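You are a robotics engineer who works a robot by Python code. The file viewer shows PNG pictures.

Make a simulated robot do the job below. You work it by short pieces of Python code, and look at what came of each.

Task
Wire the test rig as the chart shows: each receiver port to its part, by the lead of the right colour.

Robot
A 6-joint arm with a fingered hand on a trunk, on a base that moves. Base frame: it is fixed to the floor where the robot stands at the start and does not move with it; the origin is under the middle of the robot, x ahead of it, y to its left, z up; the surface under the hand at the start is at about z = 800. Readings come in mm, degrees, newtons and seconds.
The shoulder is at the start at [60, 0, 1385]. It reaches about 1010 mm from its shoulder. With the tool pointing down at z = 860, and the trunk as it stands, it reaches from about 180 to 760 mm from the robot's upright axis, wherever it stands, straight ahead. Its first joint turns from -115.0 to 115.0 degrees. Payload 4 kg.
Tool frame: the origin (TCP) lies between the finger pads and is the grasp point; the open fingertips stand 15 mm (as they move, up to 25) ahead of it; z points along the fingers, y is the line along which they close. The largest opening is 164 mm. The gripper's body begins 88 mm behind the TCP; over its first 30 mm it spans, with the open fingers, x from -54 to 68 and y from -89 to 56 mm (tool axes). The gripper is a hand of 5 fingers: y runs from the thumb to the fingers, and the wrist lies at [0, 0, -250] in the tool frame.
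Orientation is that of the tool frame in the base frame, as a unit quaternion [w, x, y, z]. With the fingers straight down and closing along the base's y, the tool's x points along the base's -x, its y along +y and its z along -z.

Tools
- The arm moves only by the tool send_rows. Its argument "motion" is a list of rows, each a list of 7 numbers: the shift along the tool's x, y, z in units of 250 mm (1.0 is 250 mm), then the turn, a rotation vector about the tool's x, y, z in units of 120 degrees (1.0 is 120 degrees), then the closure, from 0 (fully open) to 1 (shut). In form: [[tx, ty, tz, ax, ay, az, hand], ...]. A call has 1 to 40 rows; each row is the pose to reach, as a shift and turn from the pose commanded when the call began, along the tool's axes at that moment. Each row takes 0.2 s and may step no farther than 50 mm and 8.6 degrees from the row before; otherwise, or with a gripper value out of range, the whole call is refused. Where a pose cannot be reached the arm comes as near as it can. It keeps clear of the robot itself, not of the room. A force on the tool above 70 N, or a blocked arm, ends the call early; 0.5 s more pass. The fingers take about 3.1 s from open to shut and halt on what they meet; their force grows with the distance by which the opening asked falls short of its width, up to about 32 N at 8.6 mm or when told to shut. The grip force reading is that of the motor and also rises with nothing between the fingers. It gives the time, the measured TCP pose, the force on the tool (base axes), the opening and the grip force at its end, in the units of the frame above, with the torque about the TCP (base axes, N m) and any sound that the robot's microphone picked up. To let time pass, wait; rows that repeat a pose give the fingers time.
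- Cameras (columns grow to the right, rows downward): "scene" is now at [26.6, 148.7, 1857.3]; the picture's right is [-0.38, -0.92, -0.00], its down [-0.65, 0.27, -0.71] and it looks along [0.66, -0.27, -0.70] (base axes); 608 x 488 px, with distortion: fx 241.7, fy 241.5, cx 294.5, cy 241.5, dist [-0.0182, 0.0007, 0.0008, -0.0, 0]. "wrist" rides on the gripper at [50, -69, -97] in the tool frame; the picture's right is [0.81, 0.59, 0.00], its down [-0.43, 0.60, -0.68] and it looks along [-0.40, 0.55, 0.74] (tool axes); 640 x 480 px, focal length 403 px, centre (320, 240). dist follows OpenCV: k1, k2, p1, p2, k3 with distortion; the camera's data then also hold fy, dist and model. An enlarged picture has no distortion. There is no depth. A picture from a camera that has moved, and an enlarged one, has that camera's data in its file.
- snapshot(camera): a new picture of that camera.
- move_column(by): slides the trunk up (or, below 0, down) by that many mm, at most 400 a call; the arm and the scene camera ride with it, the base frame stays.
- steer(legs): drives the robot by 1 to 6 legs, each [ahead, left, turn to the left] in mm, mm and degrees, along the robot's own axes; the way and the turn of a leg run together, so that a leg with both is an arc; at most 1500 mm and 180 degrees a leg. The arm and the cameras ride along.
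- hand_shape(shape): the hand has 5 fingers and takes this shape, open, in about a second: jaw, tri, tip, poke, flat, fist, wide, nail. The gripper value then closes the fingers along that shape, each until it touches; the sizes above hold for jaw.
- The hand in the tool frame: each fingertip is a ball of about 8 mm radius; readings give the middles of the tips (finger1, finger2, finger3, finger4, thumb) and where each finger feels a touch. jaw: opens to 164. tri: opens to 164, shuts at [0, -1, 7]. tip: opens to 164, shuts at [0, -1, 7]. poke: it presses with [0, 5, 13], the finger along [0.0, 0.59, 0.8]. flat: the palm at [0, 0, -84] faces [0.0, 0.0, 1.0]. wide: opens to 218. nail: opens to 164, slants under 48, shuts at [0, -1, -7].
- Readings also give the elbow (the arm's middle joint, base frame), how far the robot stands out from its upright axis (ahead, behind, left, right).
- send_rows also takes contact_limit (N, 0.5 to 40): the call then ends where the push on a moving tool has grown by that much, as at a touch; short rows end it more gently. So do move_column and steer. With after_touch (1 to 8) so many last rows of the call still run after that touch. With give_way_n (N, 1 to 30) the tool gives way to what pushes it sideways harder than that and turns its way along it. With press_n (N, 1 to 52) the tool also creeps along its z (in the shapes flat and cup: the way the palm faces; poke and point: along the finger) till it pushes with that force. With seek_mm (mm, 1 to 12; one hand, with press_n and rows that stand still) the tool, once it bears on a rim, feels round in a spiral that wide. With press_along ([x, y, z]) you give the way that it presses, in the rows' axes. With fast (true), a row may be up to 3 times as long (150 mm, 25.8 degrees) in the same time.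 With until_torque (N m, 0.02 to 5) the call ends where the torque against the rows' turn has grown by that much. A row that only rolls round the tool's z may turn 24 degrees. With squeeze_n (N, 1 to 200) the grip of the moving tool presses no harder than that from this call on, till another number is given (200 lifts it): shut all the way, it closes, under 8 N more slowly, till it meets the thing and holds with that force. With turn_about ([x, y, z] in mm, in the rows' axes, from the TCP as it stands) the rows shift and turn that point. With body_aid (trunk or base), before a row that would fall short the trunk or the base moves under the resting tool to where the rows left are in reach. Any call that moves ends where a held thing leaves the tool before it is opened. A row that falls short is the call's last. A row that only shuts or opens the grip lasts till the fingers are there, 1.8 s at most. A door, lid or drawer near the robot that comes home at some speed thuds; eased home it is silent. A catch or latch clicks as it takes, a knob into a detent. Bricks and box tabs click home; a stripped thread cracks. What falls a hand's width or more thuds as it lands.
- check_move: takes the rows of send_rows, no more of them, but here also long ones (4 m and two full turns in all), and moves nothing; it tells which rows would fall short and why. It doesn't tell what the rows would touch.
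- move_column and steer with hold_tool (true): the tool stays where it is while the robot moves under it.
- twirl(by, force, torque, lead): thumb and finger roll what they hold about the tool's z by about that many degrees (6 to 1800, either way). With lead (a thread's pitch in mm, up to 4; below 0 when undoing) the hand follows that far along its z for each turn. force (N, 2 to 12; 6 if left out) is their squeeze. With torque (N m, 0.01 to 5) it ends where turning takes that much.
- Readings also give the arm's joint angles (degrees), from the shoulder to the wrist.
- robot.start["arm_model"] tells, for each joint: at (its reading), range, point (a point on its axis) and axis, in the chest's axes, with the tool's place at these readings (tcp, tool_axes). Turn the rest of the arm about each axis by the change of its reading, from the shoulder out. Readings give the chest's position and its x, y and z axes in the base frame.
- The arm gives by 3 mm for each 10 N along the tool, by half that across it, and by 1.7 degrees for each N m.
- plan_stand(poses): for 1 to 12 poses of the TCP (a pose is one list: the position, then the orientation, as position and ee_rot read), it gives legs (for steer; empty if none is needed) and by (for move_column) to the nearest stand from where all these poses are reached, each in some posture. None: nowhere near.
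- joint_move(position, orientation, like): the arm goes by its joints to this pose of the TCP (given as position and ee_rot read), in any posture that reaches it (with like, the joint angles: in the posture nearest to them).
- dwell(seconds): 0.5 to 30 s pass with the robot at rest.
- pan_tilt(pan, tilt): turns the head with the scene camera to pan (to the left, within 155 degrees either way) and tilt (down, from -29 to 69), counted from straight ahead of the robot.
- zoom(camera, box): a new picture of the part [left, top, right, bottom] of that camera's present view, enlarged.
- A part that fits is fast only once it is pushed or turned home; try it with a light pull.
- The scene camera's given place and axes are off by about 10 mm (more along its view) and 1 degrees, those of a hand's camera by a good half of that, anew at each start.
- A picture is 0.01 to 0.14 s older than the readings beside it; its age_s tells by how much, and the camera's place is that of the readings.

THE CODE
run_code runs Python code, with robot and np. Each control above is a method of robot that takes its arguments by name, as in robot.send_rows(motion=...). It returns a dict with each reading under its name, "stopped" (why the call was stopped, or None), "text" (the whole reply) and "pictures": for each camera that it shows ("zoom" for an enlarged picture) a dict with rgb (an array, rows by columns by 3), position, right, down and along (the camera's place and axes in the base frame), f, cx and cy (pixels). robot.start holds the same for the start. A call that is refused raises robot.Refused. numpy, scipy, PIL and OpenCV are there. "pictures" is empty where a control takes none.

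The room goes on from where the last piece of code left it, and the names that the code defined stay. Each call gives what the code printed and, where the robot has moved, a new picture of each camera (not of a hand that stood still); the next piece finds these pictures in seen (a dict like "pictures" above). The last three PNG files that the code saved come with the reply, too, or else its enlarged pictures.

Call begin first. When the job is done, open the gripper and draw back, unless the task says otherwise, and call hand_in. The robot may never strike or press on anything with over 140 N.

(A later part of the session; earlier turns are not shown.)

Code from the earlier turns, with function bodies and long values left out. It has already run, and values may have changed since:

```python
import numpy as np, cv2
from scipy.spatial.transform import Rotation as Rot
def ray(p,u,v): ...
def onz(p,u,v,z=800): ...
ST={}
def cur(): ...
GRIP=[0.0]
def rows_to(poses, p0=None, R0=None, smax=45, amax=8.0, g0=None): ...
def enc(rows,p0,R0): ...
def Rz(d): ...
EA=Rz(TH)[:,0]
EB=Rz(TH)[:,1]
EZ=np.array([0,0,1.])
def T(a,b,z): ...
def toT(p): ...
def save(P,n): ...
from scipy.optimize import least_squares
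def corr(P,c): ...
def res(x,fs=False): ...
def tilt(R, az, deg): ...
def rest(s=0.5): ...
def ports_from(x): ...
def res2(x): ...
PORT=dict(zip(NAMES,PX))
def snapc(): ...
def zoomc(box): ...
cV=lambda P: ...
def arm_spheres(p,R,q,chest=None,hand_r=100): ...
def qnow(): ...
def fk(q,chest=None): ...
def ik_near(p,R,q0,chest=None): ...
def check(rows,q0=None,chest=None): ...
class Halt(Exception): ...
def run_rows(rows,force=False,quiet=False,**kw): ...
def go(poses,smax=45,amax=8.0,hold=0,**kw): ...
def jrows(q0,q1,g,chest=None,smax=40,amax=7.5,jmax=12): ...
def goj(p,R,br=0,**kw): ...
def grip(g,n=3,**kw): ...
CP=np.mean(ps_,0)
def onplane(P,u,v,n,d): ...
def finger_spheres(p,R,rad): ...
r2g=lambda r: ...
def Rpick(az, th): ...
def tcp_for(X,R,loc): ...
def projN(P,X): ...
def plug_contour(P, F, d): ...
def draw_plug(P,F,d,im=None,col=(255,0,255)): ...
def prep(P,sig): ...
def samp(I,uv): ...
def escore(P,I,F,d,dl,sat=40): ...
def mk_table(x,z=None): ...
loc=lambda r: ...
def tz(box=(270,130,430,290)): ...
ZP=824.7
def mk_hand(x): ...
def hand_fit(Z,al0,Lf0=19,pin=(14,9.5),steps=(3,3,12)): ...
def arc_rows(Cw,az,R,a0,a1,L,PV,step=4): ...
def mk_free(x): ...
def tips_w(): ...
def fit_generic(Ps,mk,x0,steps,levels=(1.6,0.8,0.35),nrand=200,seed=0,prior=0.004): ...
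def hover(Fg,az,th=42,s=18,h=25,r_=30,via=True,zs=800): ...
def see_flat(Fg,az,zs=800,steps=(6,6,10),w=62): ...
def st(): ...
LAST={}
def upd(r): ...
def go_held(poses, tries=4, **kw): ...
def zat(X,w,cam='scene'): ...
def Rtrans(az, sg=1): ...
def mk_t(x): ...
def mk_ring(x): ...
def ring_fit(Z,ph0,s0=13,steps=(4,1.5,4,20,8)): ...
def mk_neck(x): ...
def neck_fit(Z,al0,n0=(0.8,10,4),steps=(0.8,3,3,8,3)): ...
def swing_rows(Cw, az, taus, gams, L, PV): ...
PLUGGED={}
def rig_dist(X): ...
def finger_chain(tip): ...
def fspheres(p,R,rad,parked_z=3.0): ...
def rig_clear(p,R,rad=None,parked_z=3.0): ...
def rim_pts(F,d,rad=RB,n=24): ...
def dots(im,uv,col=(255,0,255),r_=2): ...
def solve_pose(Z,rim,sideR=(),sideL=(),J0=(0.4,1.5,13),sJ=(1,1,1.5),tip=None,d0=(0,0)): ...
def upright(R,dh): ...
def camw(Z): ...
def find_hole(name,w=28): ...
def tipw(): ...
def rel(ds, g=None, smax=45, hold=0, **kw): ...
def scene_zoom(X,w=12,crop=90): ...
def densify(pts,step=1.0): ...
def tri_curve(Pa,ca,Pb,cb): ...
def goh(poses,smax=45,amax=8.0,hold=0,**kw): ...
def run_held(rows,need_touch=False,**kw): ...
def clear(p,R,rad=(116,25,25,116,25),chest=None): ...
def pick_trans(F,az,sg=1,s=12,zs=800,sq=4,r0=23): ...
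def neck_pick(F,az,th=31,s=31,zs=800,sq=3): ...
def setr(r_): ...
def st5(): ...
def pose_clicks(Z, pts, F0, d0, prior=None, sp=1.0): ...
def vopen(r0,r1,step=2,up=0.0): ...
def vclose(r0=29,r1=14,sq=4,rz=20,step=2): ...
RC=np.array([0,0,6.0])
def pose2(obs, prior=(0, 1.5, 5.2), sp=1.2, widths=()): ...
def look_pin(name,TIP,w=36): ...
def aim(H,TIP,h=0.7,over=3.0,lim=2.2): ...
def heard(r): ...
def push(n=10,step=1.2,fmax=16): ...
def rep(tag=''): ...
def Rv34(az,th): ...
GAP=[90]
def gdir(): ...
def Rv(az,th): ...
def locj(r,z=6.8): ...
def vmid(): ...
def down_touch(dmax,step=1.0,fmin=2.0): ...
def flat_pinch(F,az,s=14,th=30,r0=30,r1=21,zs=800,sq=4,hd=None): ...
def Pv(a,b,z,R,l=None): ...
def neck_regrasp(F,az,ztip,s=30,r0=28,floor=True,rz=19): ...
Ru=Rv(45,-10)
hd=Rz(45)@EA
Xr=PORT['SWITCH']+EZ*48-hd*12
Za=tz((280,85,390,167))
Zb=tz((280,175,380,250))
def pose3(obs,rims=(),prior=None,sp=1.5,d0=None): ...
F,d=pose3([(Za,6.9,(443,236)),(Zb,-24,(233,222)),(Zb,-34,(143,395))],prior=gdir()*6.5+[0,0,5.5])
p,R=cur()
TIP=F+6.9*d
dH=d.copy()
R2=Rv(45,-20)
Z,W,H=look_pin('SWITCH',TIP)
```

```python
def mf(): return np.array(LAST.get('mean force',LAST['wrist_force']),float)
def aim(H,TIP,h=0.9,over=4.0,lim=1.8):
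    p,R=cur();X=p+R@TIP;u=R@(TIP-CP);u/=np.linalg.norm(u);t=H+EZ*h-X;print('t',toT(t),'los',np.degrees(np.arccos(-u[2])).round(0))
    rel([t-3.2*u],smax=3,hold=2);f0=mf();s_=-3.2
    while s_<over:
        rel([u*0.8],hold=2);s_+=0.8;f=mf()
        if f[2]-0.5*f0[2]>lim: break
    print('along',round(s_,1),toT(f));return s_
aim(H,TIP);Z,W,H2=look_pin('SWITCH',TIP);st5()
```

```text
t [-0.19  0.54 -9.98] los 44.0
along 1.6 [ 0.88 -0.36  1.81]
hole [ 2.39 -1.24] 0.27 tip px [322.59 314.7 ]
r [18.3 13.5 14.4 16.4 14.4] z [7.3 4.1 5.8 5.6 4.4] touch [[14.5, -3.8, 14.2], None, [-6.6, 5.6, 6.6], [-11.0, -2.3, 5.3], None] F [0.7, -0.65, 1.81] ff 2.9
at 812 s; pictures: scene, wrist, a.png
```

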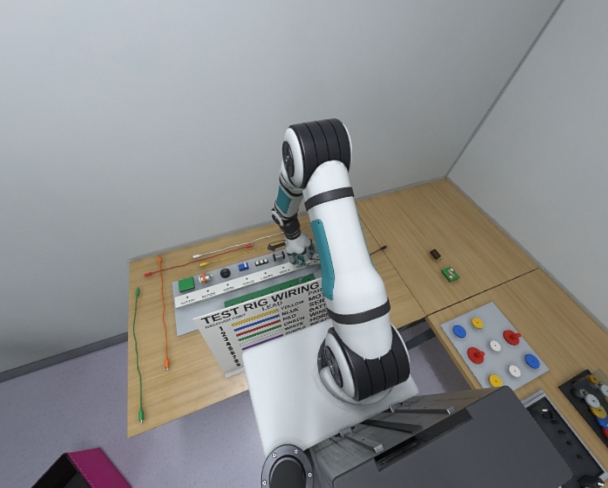

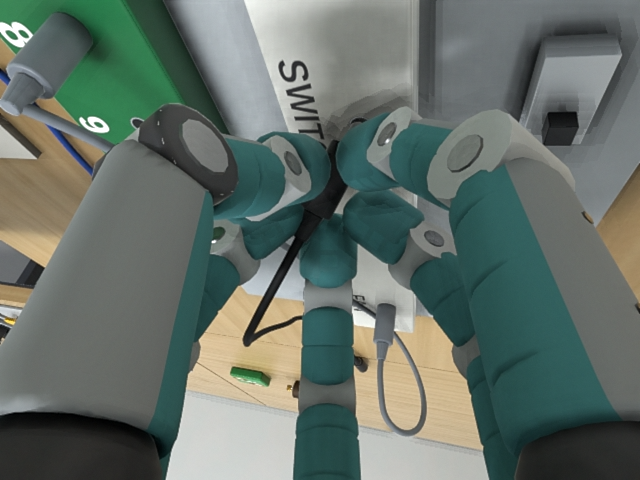

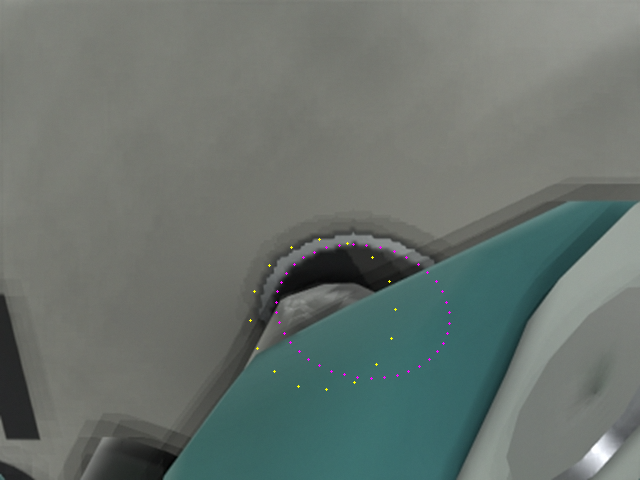

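```python
def slerpv(a,b,s):
    ax=np.cross(a,b);n=np.linalg.norm(ax)
    if n<1e-9: return a
    return Rot.from_rotvec(ax/n*np.arctan2(n,a@b)*s).apply(a)
def swing(TIP,dH,Rend,n=10,N1=None,L1=31.5,pre=1.5,fwd=0.8,fwant=4.0):
    p,R=cur();X=p+R@TIP;dw=R@dH
    N1=gdir()*3.7+[0,0,5.5] if N1 is None else N1
    L0=(TIP[2]-5.5)/dH[2];N0=TIP-dH*L0;hz=dw*[1,1,0];hz/=np.linalg.norm(hz)
    rv=Rot.from_matrix(R.T@Rend).as_rotvec();pp,Rp_=p,R;dz=0
    print('L0',round(L0,1),'N0',N0)
    for i in range(1,n+1):
        s=i/n;Rs=R@Rot.from_rotvec(rv*s).as_matrix();ds=slerpv(dw,-EZ,s)
        Nw=X-ds*(L0+(L1-L0)*s)+(hz*fwd-EZ*pre)*min(1,3*s)-EZ*dz
        ps=Nw-Rs@(N0+(N1-N0)*s)
        r=upd(robot.send_rows(motion=enc([(ps,Rs,GRIP[0])]*2,pp,Rp_)));pp,Rp_=ps,Rs
        f=mf();dz+=np.clip((fwant-f[2])/3.5,-1.2,1.0)
        print(i,toT(f).round(1),round(dz,1),heard(r),(r['stopped'] or '')[:40])
swing(TIP,dH,Rv(45,-6));st5()
save(tz((285,100,385,175)),'a.png');Zb=tz((280,175,380,250));save(Zb,'b.png')
```

```text
L0 32.2 N0 [-5.83  1.63  5.5 ]
1 [ 0.5 -0.8  0.7] 0.9 [] stopped in row 2: the held thing left th
2 [-1.3 -1.7  2.5] 1.4 [] 
3 [-2.7 -4.1  6.4] 0.7 [] 
4 [-2.3 -3.1  5.7] 0.2 [] 
5 [-1.3 -2.7  5.2] -0.1 [] 
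6 [-1.3 -1.8  3.6] -0.0 [] 
7 [ 0.  -1.2  3.6] 0.1 [] 
8 [-1.2 -1.   3.7] 0.2 [] 
9 [ 0.1 -0.7  2.7] 0.5 [] 
10 [-1.2 -0.9  2. ] 1.1 [] 
r [11.5 12.1 13.3 13.4 13.2] z [3.5 2.7 4.4 5.5 3.7] touch [None, None, [-3.2, 6.6, 7.4], [-8.0, -3.0, 6.2], None] F [-1.4, -0.4, 2.0] ff 4.1
at 819 s; pictures: scene, wrist, a.png, b.png
```

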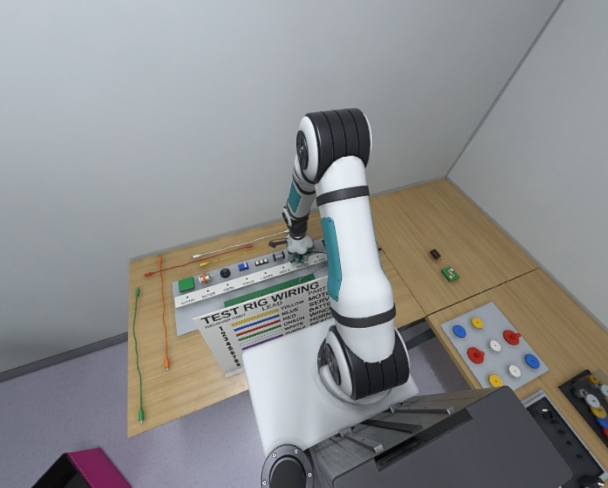

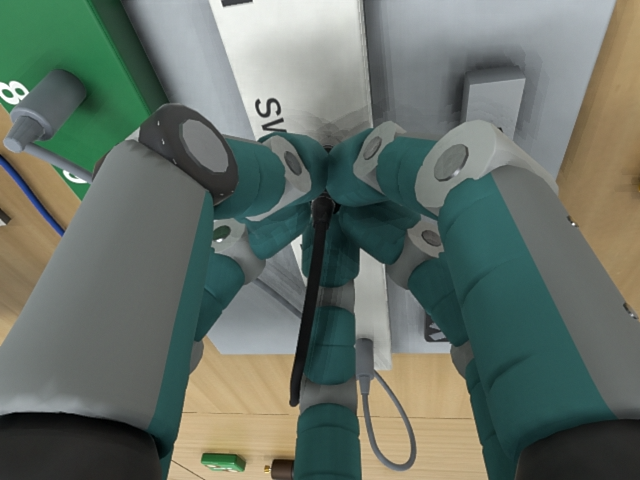

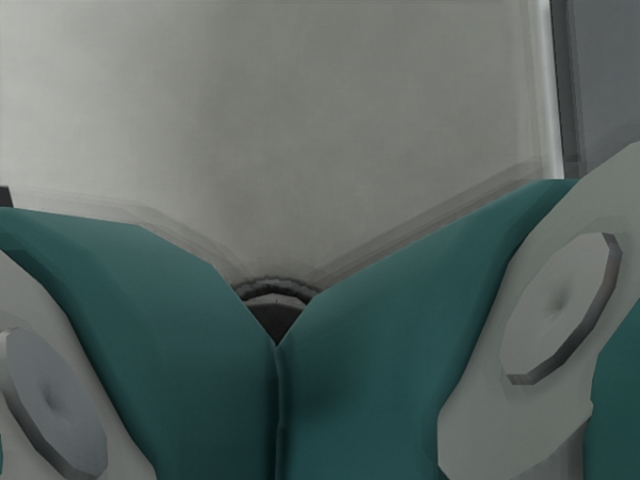

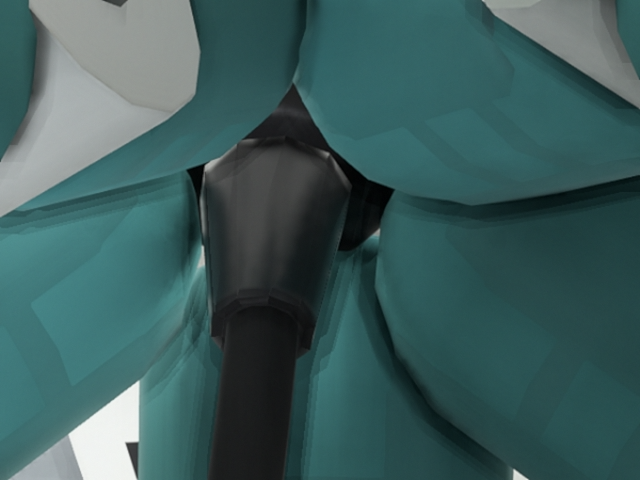

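```python
def seat(az0,fw=10.0,maxdz=13):
    pat=[(0,0)]+[(1.6,az0+a) for a in range(0,360,72)]+[(3.2,az0+a) for a in range(0,360,45)]+[(4.8,az0+a) for a in range(0,360,36)]
    prev=np.zeros(3);dz=0;snapd=False
    for rad,an in pat:
        o=Rz(an)@EA*rad
        if rad>0:
            r=rel([o-prev],hold=1);prev=o;snapd|=bool(heard(r))
        for j in range(9):
            f=mf()
            if snapd or f[2]>fw-1.2 or dz>maxdz: break
            st_=float(np.clip((fw-f[2])/2.2,0.6,1.8));r=rel([-EZ*st_],hold=1);dz+=st_;snapd|=bool(heard(r))
        print((rad,an),round(dz,1),toT(mf()).round(1),snapd)
        if snapd or dz>maxdz: break
    if snapd:
        for j in range(4):
            if mf()[2]>9: break
            rel([-EZ*1.2],hold=1)
        print('seated',toT(mf()).round(1),toT(cur()[0]+cur()[1]@RC))
    return snapd
ok=seat(45);st5();save(tz((285,100,385,175)),'a.png')
```

```text
(0, 0) 14.3 [-1.6 -2.   6. ] False
r [12.9 11.8 12.3 13.7 13.8] z [3.7 3.2 4.  5.  4.6] touch [[5.3, -1.9, 5.5], [3.0, 4.6, 4.1], [-2.5, 5.0, 5.5], [-6.6, -3.2, 5.0], [1.2, -7.7, 4.9]] F [-2.2, -1.3, 6.0] ff 3.9
at 828 s; pictures: scene, wrist, a.png
```

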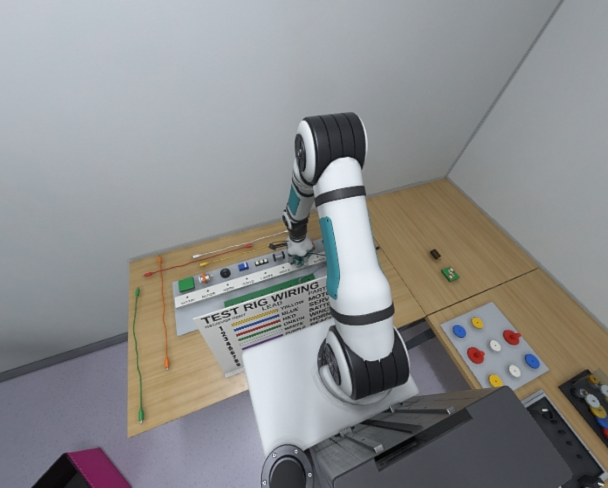

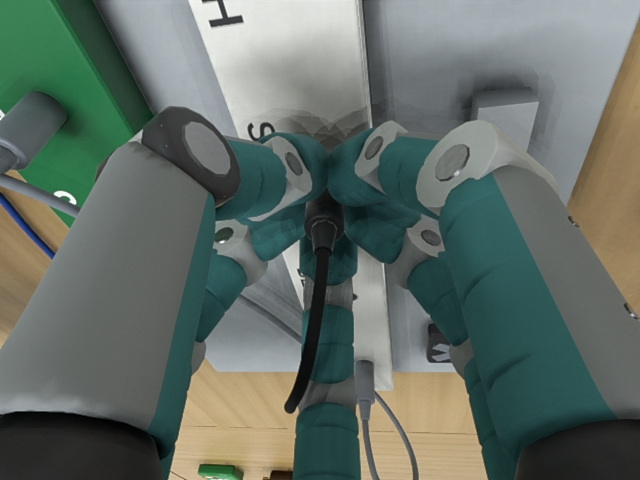

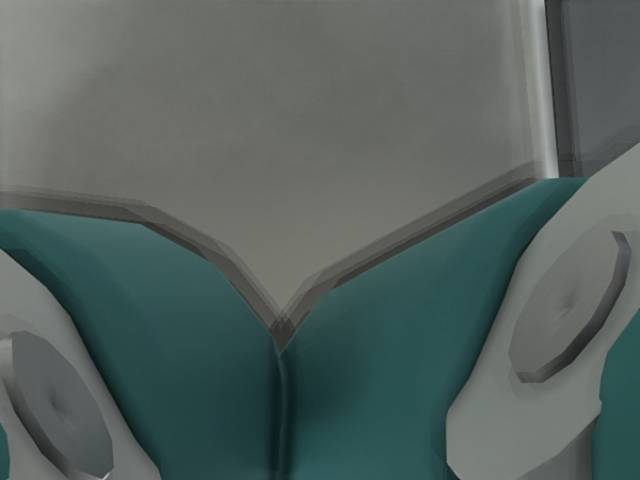

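```python
p,R=cur();print(toT(p+R@RC))
rel([EZ*2],hold=1);rep()
p,R=cur();Rn=Rv(45,0);go([(tcp_for(p+R@RC,Rn,RC),Rn,None)],amax=3,hold=1);rep()
grip(1.0,n=3,squeeze_n=12);st5();rep()
ok=seat(225,fw=10,maxdz=9);st5();save(tz((280,150,390,260)),'a.png')
```

```text
[773.45  12.57 839.24]
 [773.4  12.5 839.6] [-0.6 -0.7  3. ] []
 [772.5  11.9 840. ] [-0.2 -0.4 -0.3] []
r [11.6 11.8 12.8 12.9 12.5] z [4.9 4.3 4.8 5.5 4.7] touch [[5.6, -2.1, 3.5], [3.3, 3.7, 3.8], [-4.0, 5.0, 6.1], [-7.2, -2.6, 5.1], [-0.2, -6.1, 4.4]] F [-1.1, -1.41, 0.3] ff 9.3
 [772.5  11.8 839.9] [-0.5 -1.7  0.3] []
(0, 0) 3.6 [-1.3 -1.8  9.5] False
(1.6, 225) 4.9 [-1.5 -0.6  8.9] False
(1.6, 297) 4.9 [-2.1  0.4  9.4] False
(1.6, 369) 4.9 [-3.5 -2.1  9.3] False
(1.6, 441) 4.9 [-2.4 -5.8  9.4] False
(1.6, 513) 6.4 [ 0.1 -3.3  9.7] False
(3.2, 225) 6.4 [0.4 1.6 7.3] True
seated [-1.4  3.1 12.5] [773.3   10.51 834.8 ]
r [ 9.9 10.  11.6 12.3 11.2] z [5.5 3.9 5.3 4.7 5.3] touch [[4.7, -2.3, 4.6], [3.0, 4.3, 3.7], [-3.6, 5.4, 5.1], [-7.5, -2.6, 5.4], [-0.4, -6.3, 4.8]] F [-0.2, 3.4, 12.5] ff 12.2
at 839 s; pictures: scene, wrist, a.png
```

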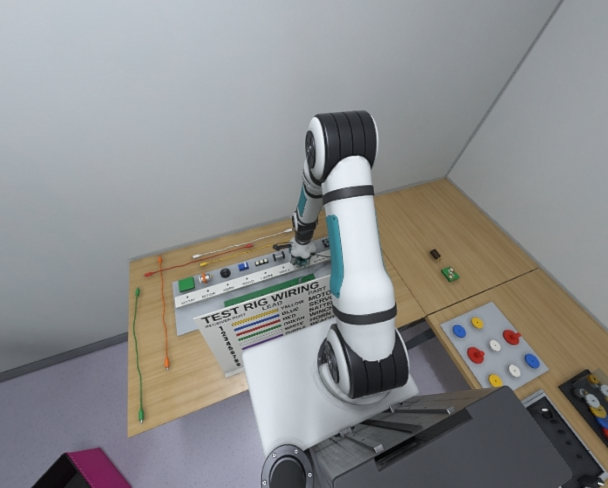

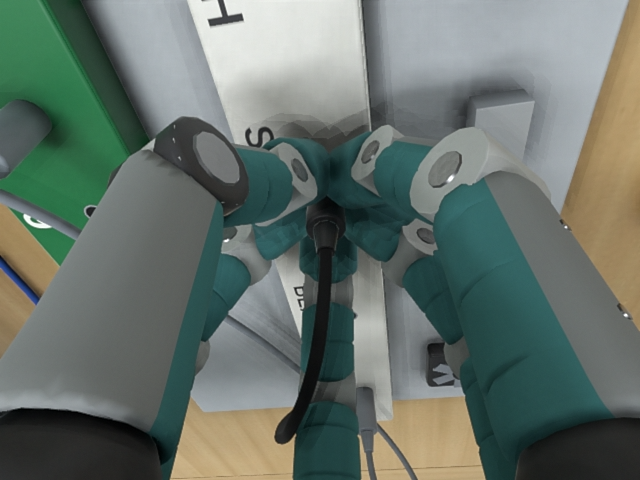

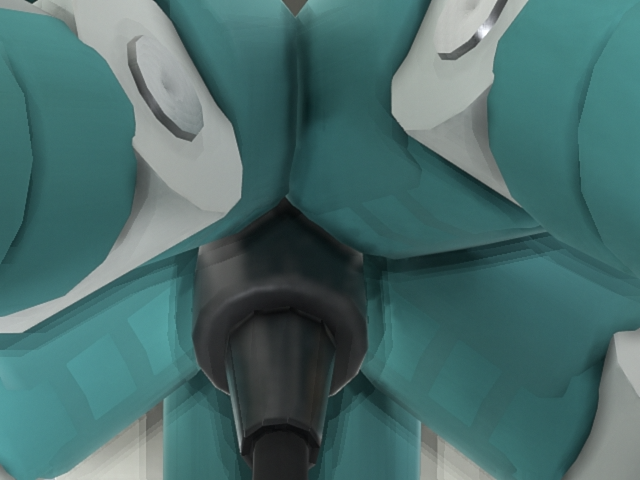

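```python
PLUGGED['SWITCH']='black'
rel([EZ*3],hold=1)
def release(r_=30,away=None):
    grip(r2g(r_),n=3,squeeze_n=4);setr(r_);st5()
    p,R=cur();g_=R@gdir();g_[2]=0;g_/=np.linalg.norm(g_)
    rel([EZ*35,EZ*75-g_*10,EZ*130-g_*20],smax=10,hold=2);rest();st5()
release()
save(zat(PORT['SWITCH']+EZ*15,60,'wrist'),'a.png');save(zat(T(740,-150,820),80),'b.png')
```

```text
r [29.7 30.7 30.5 31.5 31.5] z [6.8 7.1 6.5 7.7 7. ] touch None F [0.38, -0.17, -0.22] ff 0.0
r [29.7 30.7 30.5 31.5 31.5] z [6.8 7.1 6.5 7.7 7. ] touch None F [0.13, -0.13, 0.22] ff 0.0
at 845 s; pictures: scene, wrist, a.png, b.png
```

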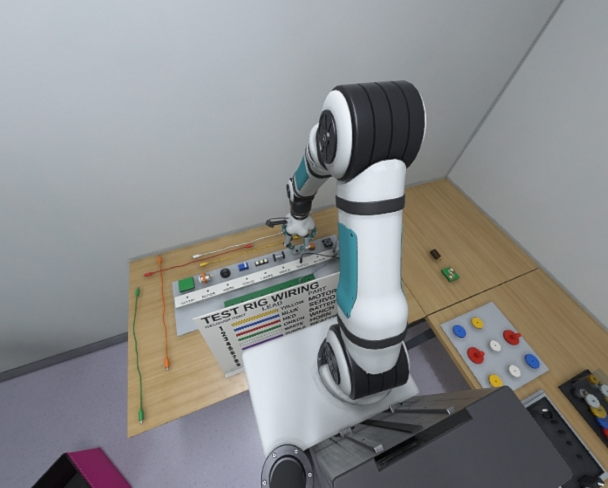

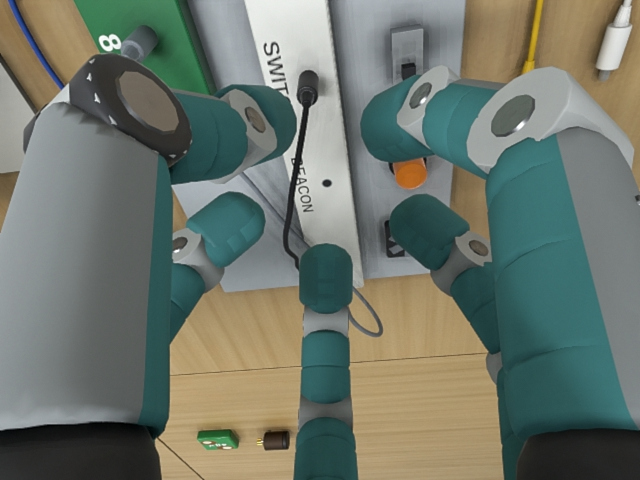

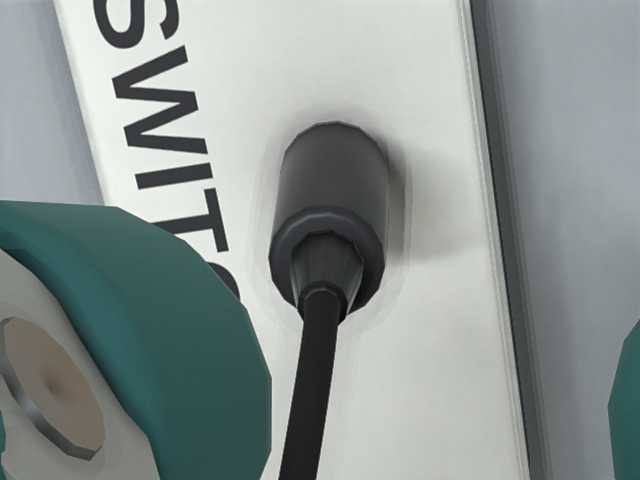

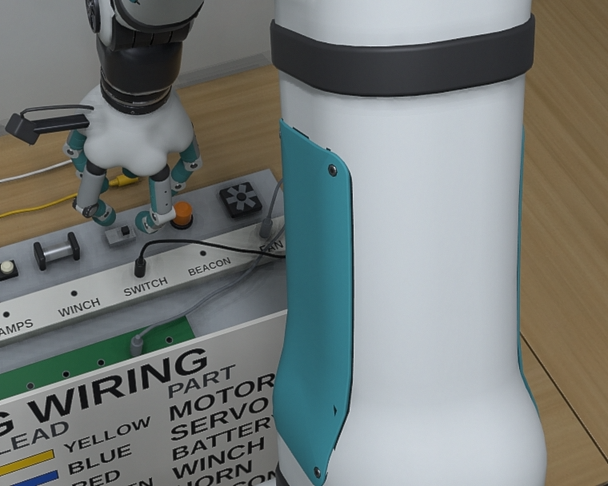

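```python
GAP[0]=90;setr(33)
print(ST['joint angles'])
# heading of the present pose, as a GAP=90 hand, is 117; turn counter-clockwise to 270
poses=[(T(760,-120,1000),Rv(150,0),r2g(33)),(T(750,-250,980),Rv(210,10),None),(T(745,-330,900),Rv(268,28),None)]
rows=rows_to(poses,smax=35);print(check(rows));run_rows(rows+[rows[-1]]*2);rest()
```

```text
[6.8, 26.3, 0.0, 120.6, 0.3, 33.0, 56.1]
{'ok': True, 'margin': np.float64(26.3), 'step': np.float64(10.3), 'clear': np.float64(127.4), 'q': array([ 35.37,  44.63,   0.  , 108.01, -65.6 ,  25.52, -63.05])}
at 852 s; pictures: scene, wrist
```

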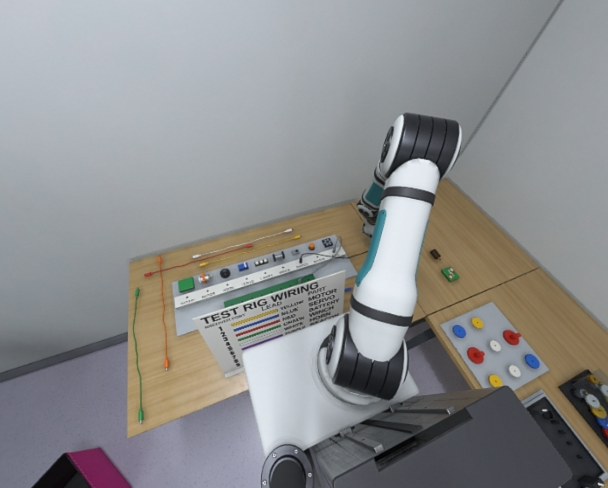

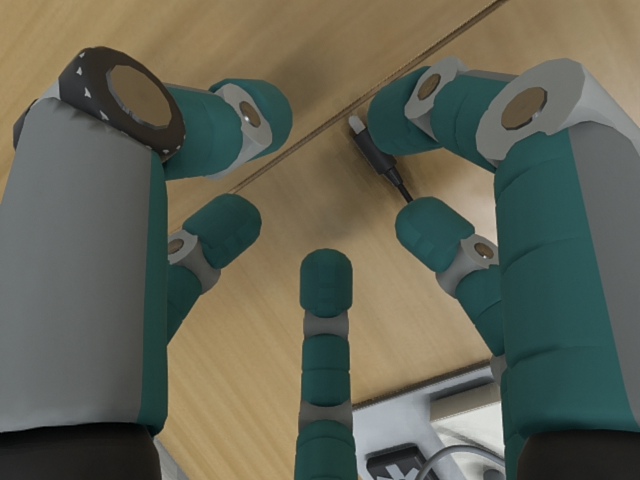

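```python
def guess(W,face,joint,z=806):
    Fg=onz(W,*face,z);J=onz(W,*joint,z);dd=toT(Fg-J);return Fg,np.degrees(np.arctan2(dd[1],dd[0]))
def hover_fit(Fg,az0,s=16,th=30,r0=30,zs=800,h=24,steps=(5,5,10)):
    Rp=Rv(az0,th);X=Fg-Rz(az0)@EA*s;X[2]=zs+8;setr(r0)
    go([(tcp_for(X+EZ*h,Rp,locj(r0)),Rp,r2g(r0))],smax=25,hold=3);rest()
    F,az,sc,im=see_flat(Fg,az0,zs=zs,steps=steps,w=70);print('fit',toT(F),round(az,1),round(sc,2));save(im,'a.png');return F,az,sc
Fg,az0=guess(snapc(),(361,131),(401,183));print(toT(Fg),az0)
F,az,sc=hover_fit(Fg,az0)
if sc>0.3:
    Rp=flat_pinch(F,az,s=17,th=30,r0=29);print(vmid(),ST['joint angles']);Zp=tz((230,130,450,295));save(Zp,'b.png')
```

```text
[ 740.35 -349.44  806.  ] -83.45472867034431
fit [ 740.92 -347.98  806.  ] -90.8 0.23
at 854 s; pictures: scene, wrist, a.png
```

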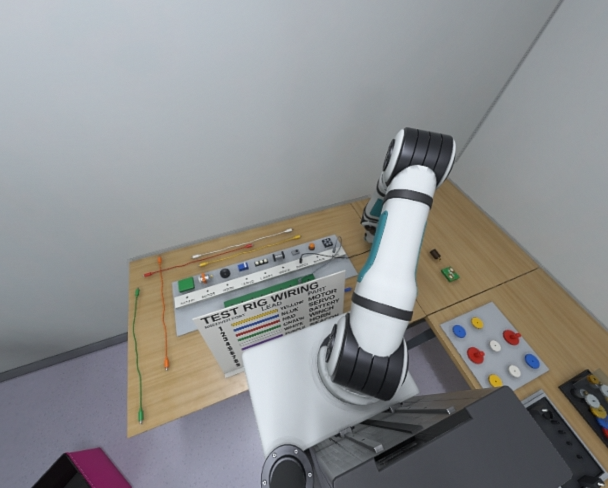

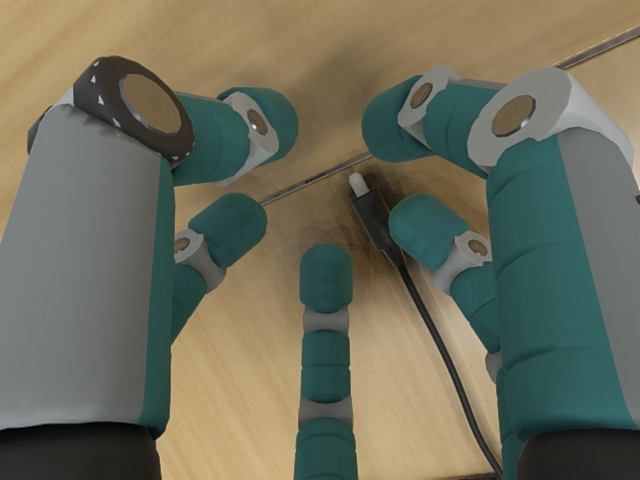

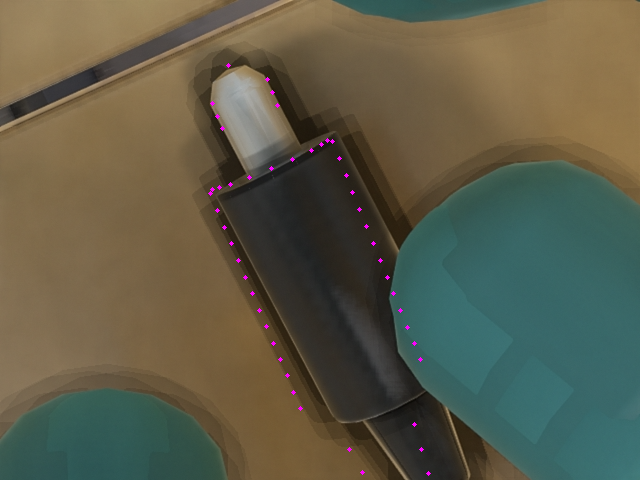

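```python
def hover_fit(Fg,az0,s=14,th=30,r0=32,zs=800,h=24,steps=(4,4,6)):
    Rp=Rv(az0,th);X=Fg-Rz(az0)@EA*s;X[2]=zs+8;setr(r0)
    cx=Rp@CP;cx[2]=0;cx/=np.linalg.norm(cx)
    go([(tcp_for(X+EZ*h+cx*11,Rp,locj(r0)),Rp,r2g(r0))],smax=25,hold=3);rest()
    F,az,sc,im=see_flat(Fg,az0,zs=zs,steps=steps,w=70);print('fit',toT(F),round(az,1),round(sc,2));save(im,'a.png');return F,az,sc
F=T(740.7,-348.3,806);az=-83.5
Rp=flat_pinch(F,az,s=17,th=30,r0=29);print(vmid(),ST['joint angles']);Zp=tz((230,130,450,295));save(Zp,'b.png')
```

```text
rig [17.47  1.26  1.26 17.47 27.49]
err [0.43 0.96]
down 5.0 [ 737.02 -333.37  808.98]
r [29.5 29.1 27.9 29.5 28.5] z [6.9 6.9 6.6 7.3 6.9] touch [None, [11.9, 25.1, 16.4], [-11.7, 24.8, 15.9], None, None] F [0.1, 0.8, 1.6] ff 0.1
None
r [12.3 15.3 14.5 10.  12.3] z [3.5 6.1 5.9 4.  5.2] touch [None, [7.4, 10.3, 7.5], [-6.6, 9.3, 6.6], None, None] F [0.6, -0.6, 0.2] ff 3.6
[ 737.8  -339.38  810.66] [37.8, 54.9, 0.0, 106.3, -99.1, 21.2, -38.7]
at 867 s; pictures: scene, wrist, b.png
```

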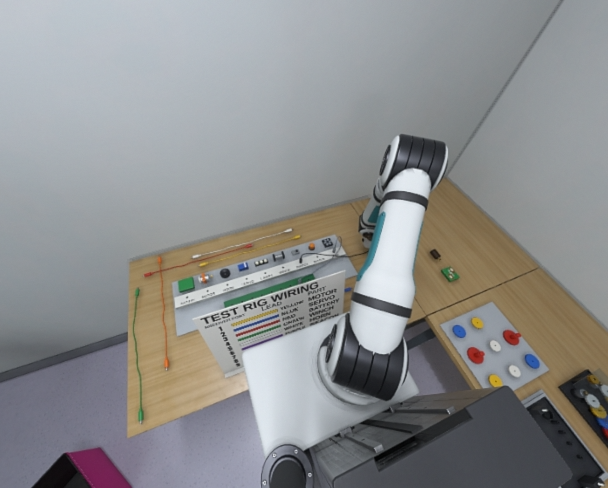

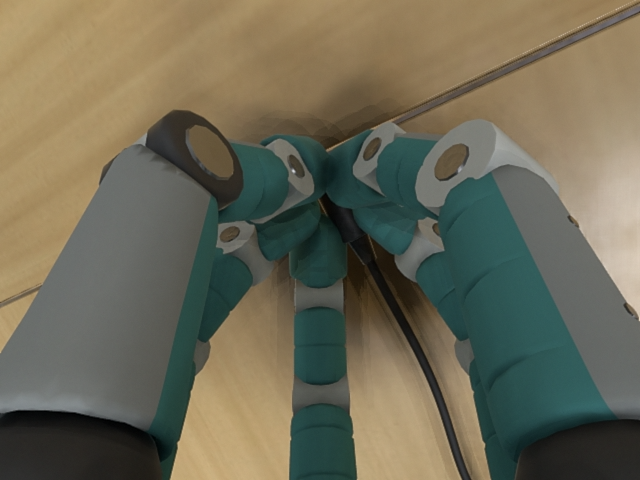

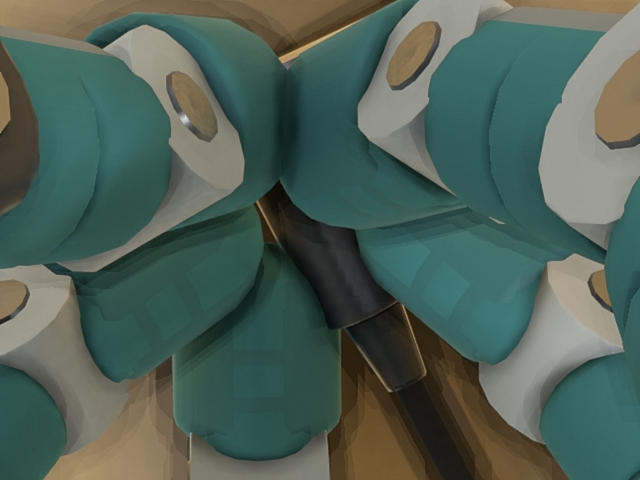

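```python
Fh,dh,e=pose_clicks(Zp,[(-24,(370,305)),(-34,(407,383))],[0,0,12],-gdir()*0.87+[0,0,.5],prior=locj(14.5,7.0),sp=0.7);print(Fh,dh,e);SH=Fh-24*dh
LJ=locj(15,6);setr(15)
poses=[Pv(735,-335,850,Rv(276,30)),Pv(690,-315,870,Rv(225,25)),Pv(650,-260,870,Rv(170,25)),Pv(645,-190,860,Rv(115,30)),Pv(660,-110,850,Rv(90,34)),Pv(668,-30,850,Rv(90,36))]
rows=rows_to(poses,smax=25);print(check(rows));run_held(rows+[rows[-1]]*2,need_touch=True);rest();st5()
Zp=tz((230,130,450,295));save(Zp,'b.png');save(zat(T(700,-100,830),60),'a.png')
```

```text
[ 0.52 -0.78 19.74] [-0.04 -0.72  0.7 ] 0.7275160307907751
{'ok': True, 'margin': np.float64(23.9), 'step': np.float64(10.0), 'clear': np.float64(82.5), 'q': array([ 36.98,  46.6 ,   0.  , 121.52,  42.84,  43.95,  13.65])}
r [12.3 15.3 14.5 10.  12.3] z [3.5 6.1 5.9 4.  5.2] touch [None, [7.8, 10.2, 6.7], [-6.0, 9.9, 7.4], None, None] F [0.03, -0.05, -0.16] ff 4.6
at 877 s; pictures: scene, wrist, b.png, a.png
```

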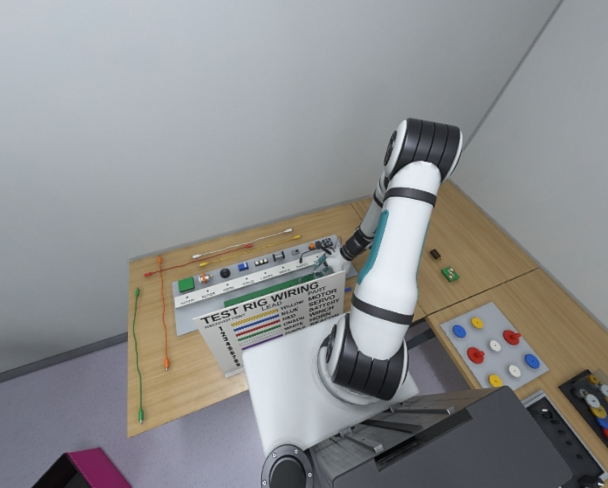

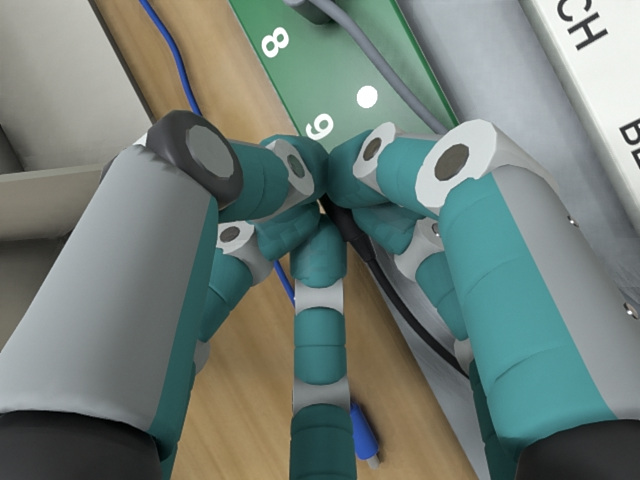

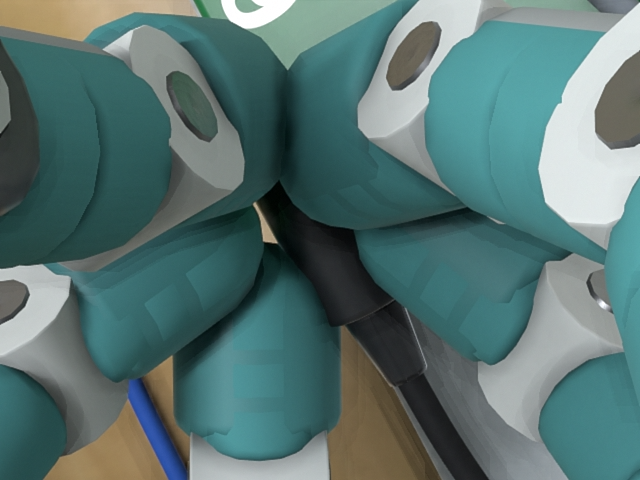

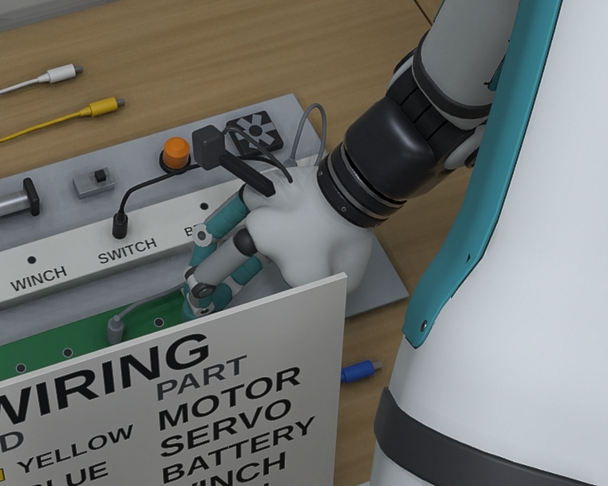

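```python
def setdown(tgt,Rn,SH,zs,hd,ropen=28):
    goh([(tcp_for(tgt+EZ*14,Rn,SH),Rn,None)],smax=10,hold=2);rest()
    p,R=cur();t=tgt-(p+R@SH);rel([t*[1,1,0],t+EZ*4.0],smax=5,hold=1);down_touch(10,1.0,1.5)
    vopen(15.5,ropen,up=3.0);rest()
    F,az,sc,im=see_flat(tgt+Rz(hd)@EA*23,hd,zs=zs,steps=(4,4,12),w=80);print('fit',toT(F),round(az,1),round(sc,2),vmid());save(im,'a.png');return F,az,sc
F,az,sc=setdown(T(668,-22,ZP+6),Rv(90,38),SH,ZP,90)
```

```text
down 4.0 [669.38 -13.84 833.62]
r [12.3 15.3 14.5 10.3 12.3] z [3.5 6.1 5.9 3.8 5.2] touch [None, [7.4, 9.3, 7.8], [-7.0, 8.8, 7.3], None, None] F [0.0, 1.3, 2.4] ff 4.3
None
r [27.8 26.7 29.1 27.1 28.4] z [6.  5.9 6.3 6.3 6. ] touch None F [-0.11, -0.23, 0.03] ff 0.1
fit [664.4   1.  830.7] 92.9 0.28 [668.33 -16.02 834.54]
at 886 s; pictures: scene, wrist, a.png
```

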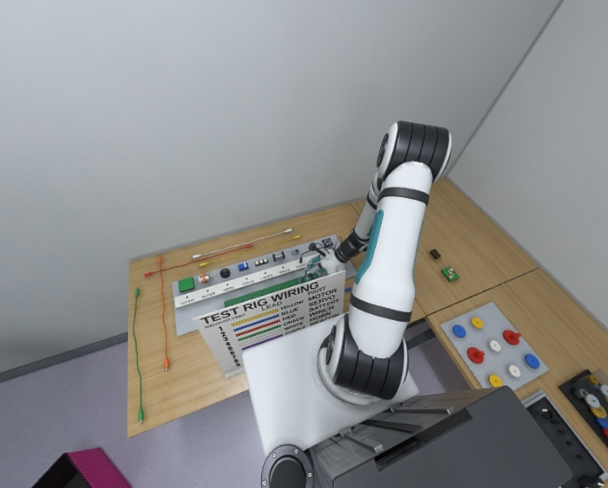

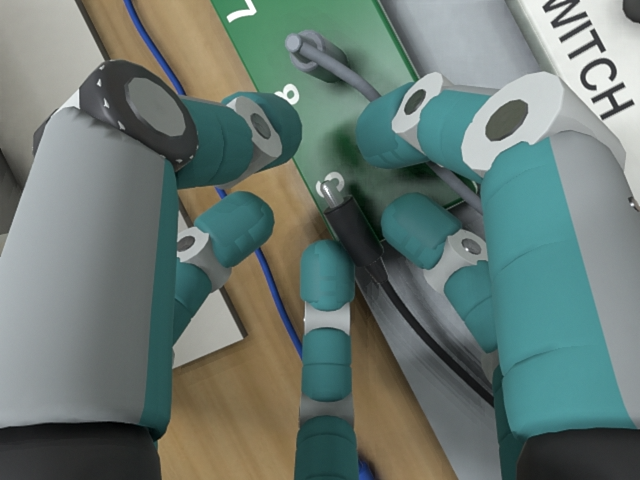

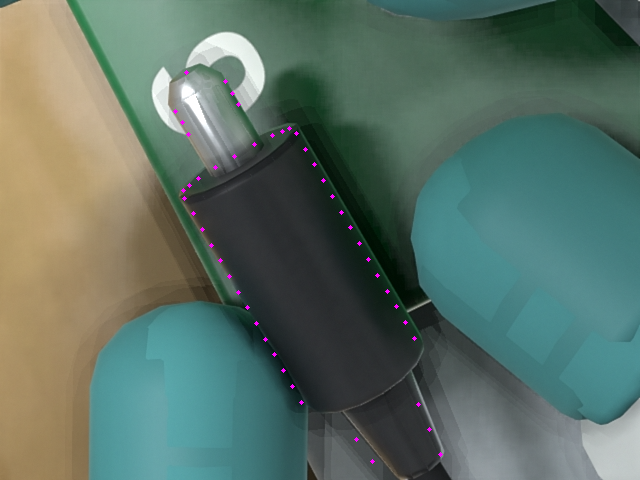

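```python
rel([-EA*1.5],hold=1)
im=neck_regrasp(F+EA*0.7,az,823.0,s=30,floor=False,rz=20);save(im,'a.png');save(tz((230,90,430,290)),'b.png')
```

```text
at [666.97 -30.25 823.22] want [666.61 -28.96 830.7 ]
None
r [11.5 14.1 16.3 14.5 15.2] z [3.5 4.7 5.3 4.2 5.1] touch [[6.4, -1.2, 6.1], [4.0, 5.9, 4.2], [-5.9, 7.1, 5.0], [-6.8, -2.4, 5.2], [1.1, -11.2, 10.6]] F [-1.2, -0.1, 0.2] ff 3.9
at 892 s; pictures: scene, wrist, a.png, b.png
```

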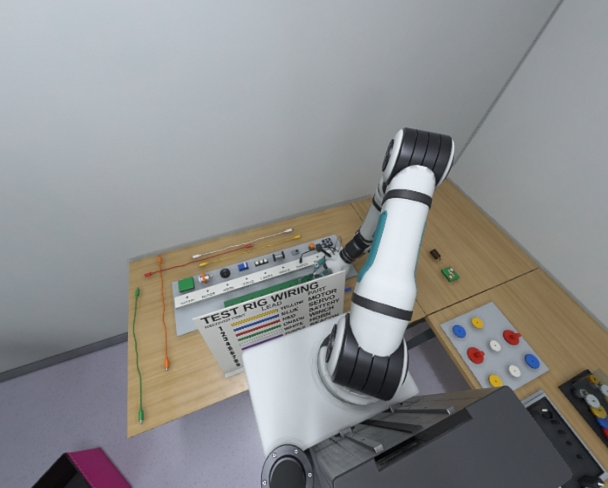

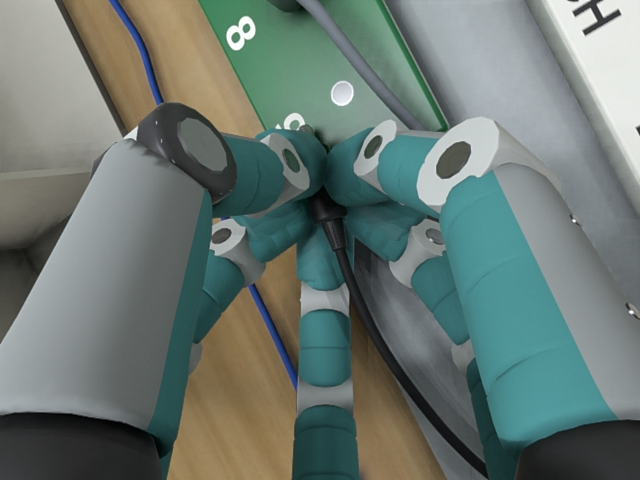

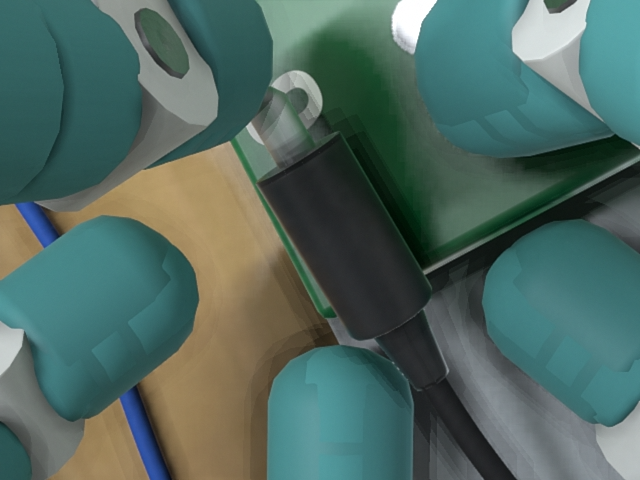

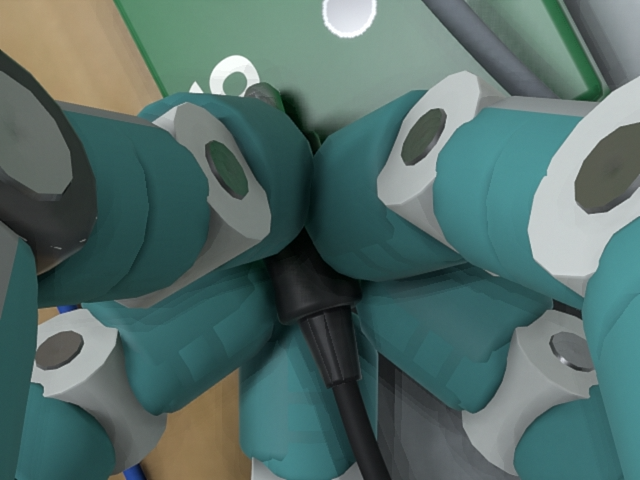

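```python
p,R=cur();Ru=Rv(56,-12);hd=Rz(56)@EA
Xr=PORT['9']+EZ*42-hd*14
goh([(p+[0,0,22],R,None),(tcp_for(Xr+EZ*8-hd*8,Rv(70,10),RC),Rv(70,10),None),(tcp_for(Xr,Ru,RC),Ru,None)],smax=30,amax=7,hold=2);rest();st5();print(ST['joint angles'])
Za=tz((265,85,375,167));Zb=tz((280,175,380,250));save(Za,'a.png');save(Zb,'b.png')
```

```text
r [7.9 8.3 8.8 7.8 9.1] z [9.3 7.4 8.2 6.5 6.9] touch [[3.7, -0.9, 10.5], [1.6, 2.1, 8.6], [-1.9, 2.0, 7.9], [-1.4, -0.8, 8.0], [0.3, -4.0, 7.9]] F [0.72, 0.59, 5.07] ff 4.1
[4.9, 35.1, 0.0, 131.6, -29.4, 21.5, 147.8]
at 896 s; pictures: scene, wrist, a.png, b.png
```

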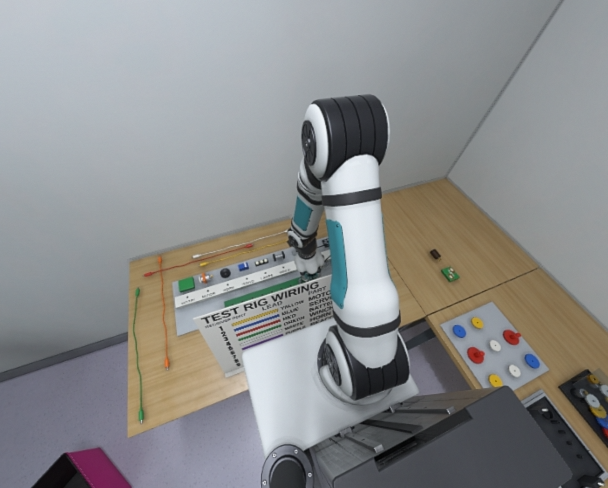

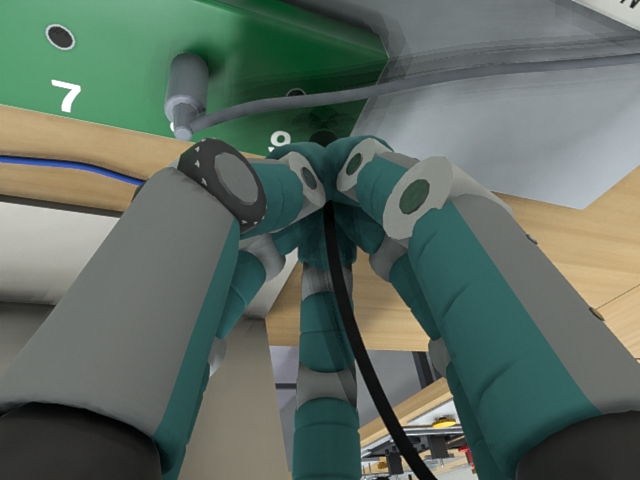

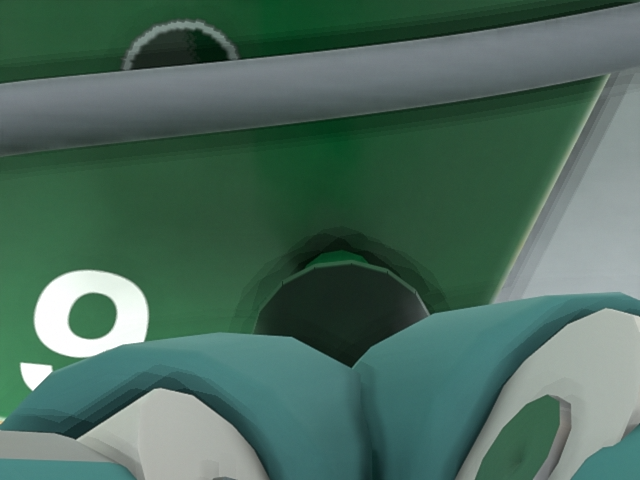

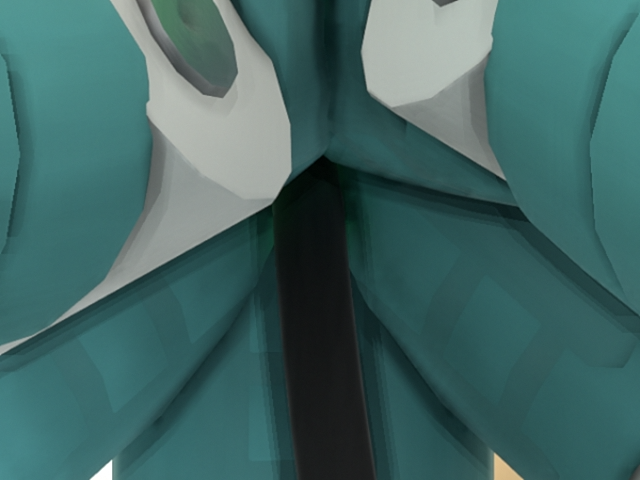

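```python
rimp=[(258,330),(268,298),(305,270),(345,263),(385,272),(412,290),(428,315)]
F,d=pose3([(Za,6.9,(337,251+43))],[(Za,0,6.0,rimp)],prior=np.array([0,0.3,8.0]),sp=0.6)
p,R=cur();print('tip',toT(p+R@(F+6.9*d)),'dir',toT(R@d),'ring',toT(p+R@RC))
save(draw_plug(Za,F,d),'a.png')
Wa=camw(Za);pts=np.array([toT(onz(Wa,u,v,ZP)) for u,v in ((132,68),(143,46),(165,32),(187,29),(210,36),(228,57))])
s=least_squares(lambda x:np.hypot(pts[:,0]-x[0],pts[:,1]-x[1])-3.26,[684,7]);print(s.x,s.fun)
u=R@(F+6.9*d-CP);u/=np.linalg.norm(u);X=p+R@(F+6.9*d);print('on floor',toT(X+u*(ZP+2.5-X[2])/u[2]))
```

```text
F [-0.77 -0.02 43.4 ] d [-0.03 -0.01  1.  ] tilt 1.7 tip [-0.95 -0.1  50.29] J [0.13 0.39 9.41] res 0.77
tip [673.63  -8.3  825.25] dir [-0.13 -0.15 -0.98] ring [679.26  -1.24 868.63]
[686.58   7.57] [-0.04 -0.01  0.    0.02  0.01 -0.06]
on floor [674.98  -7.53 827.2 ]
at 896 s; pictures: a.png
```

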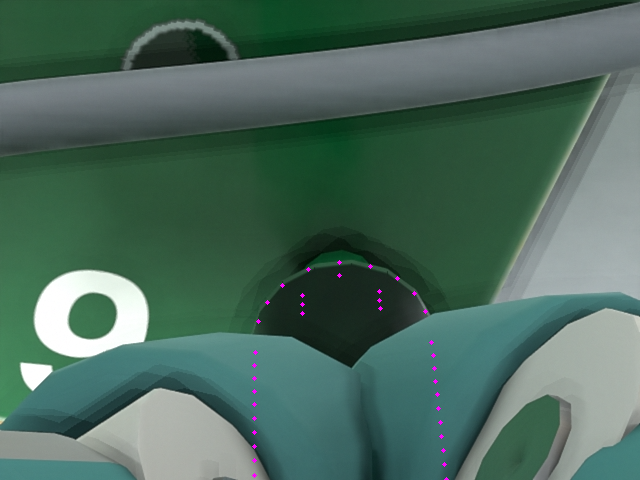

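```python
off=EA*11.6+EB*15.1
rel([EZ*6,EZ*6+off],smax=5,hold=2);st5()
Za2=tz((265,85,375,167));save(draw_plug(Za2,F,d),'a.png')
```

```text
r [9.4 8.5 7.9 7.8 8.2] z [9.5 6.3 9.6 6.5 7.5] touch [[2.9, -0.7, 10.5], [0.5, 4.5, 9.2], [-1.3, 1.7, 9.7], [-1.8, -0.3, 9.7], [0.3, -3.1, 10.0]] F [-0.08, 0.21, -0.26] ff 2.5
at 898 s; pictures: scene, wrist, a.png
```

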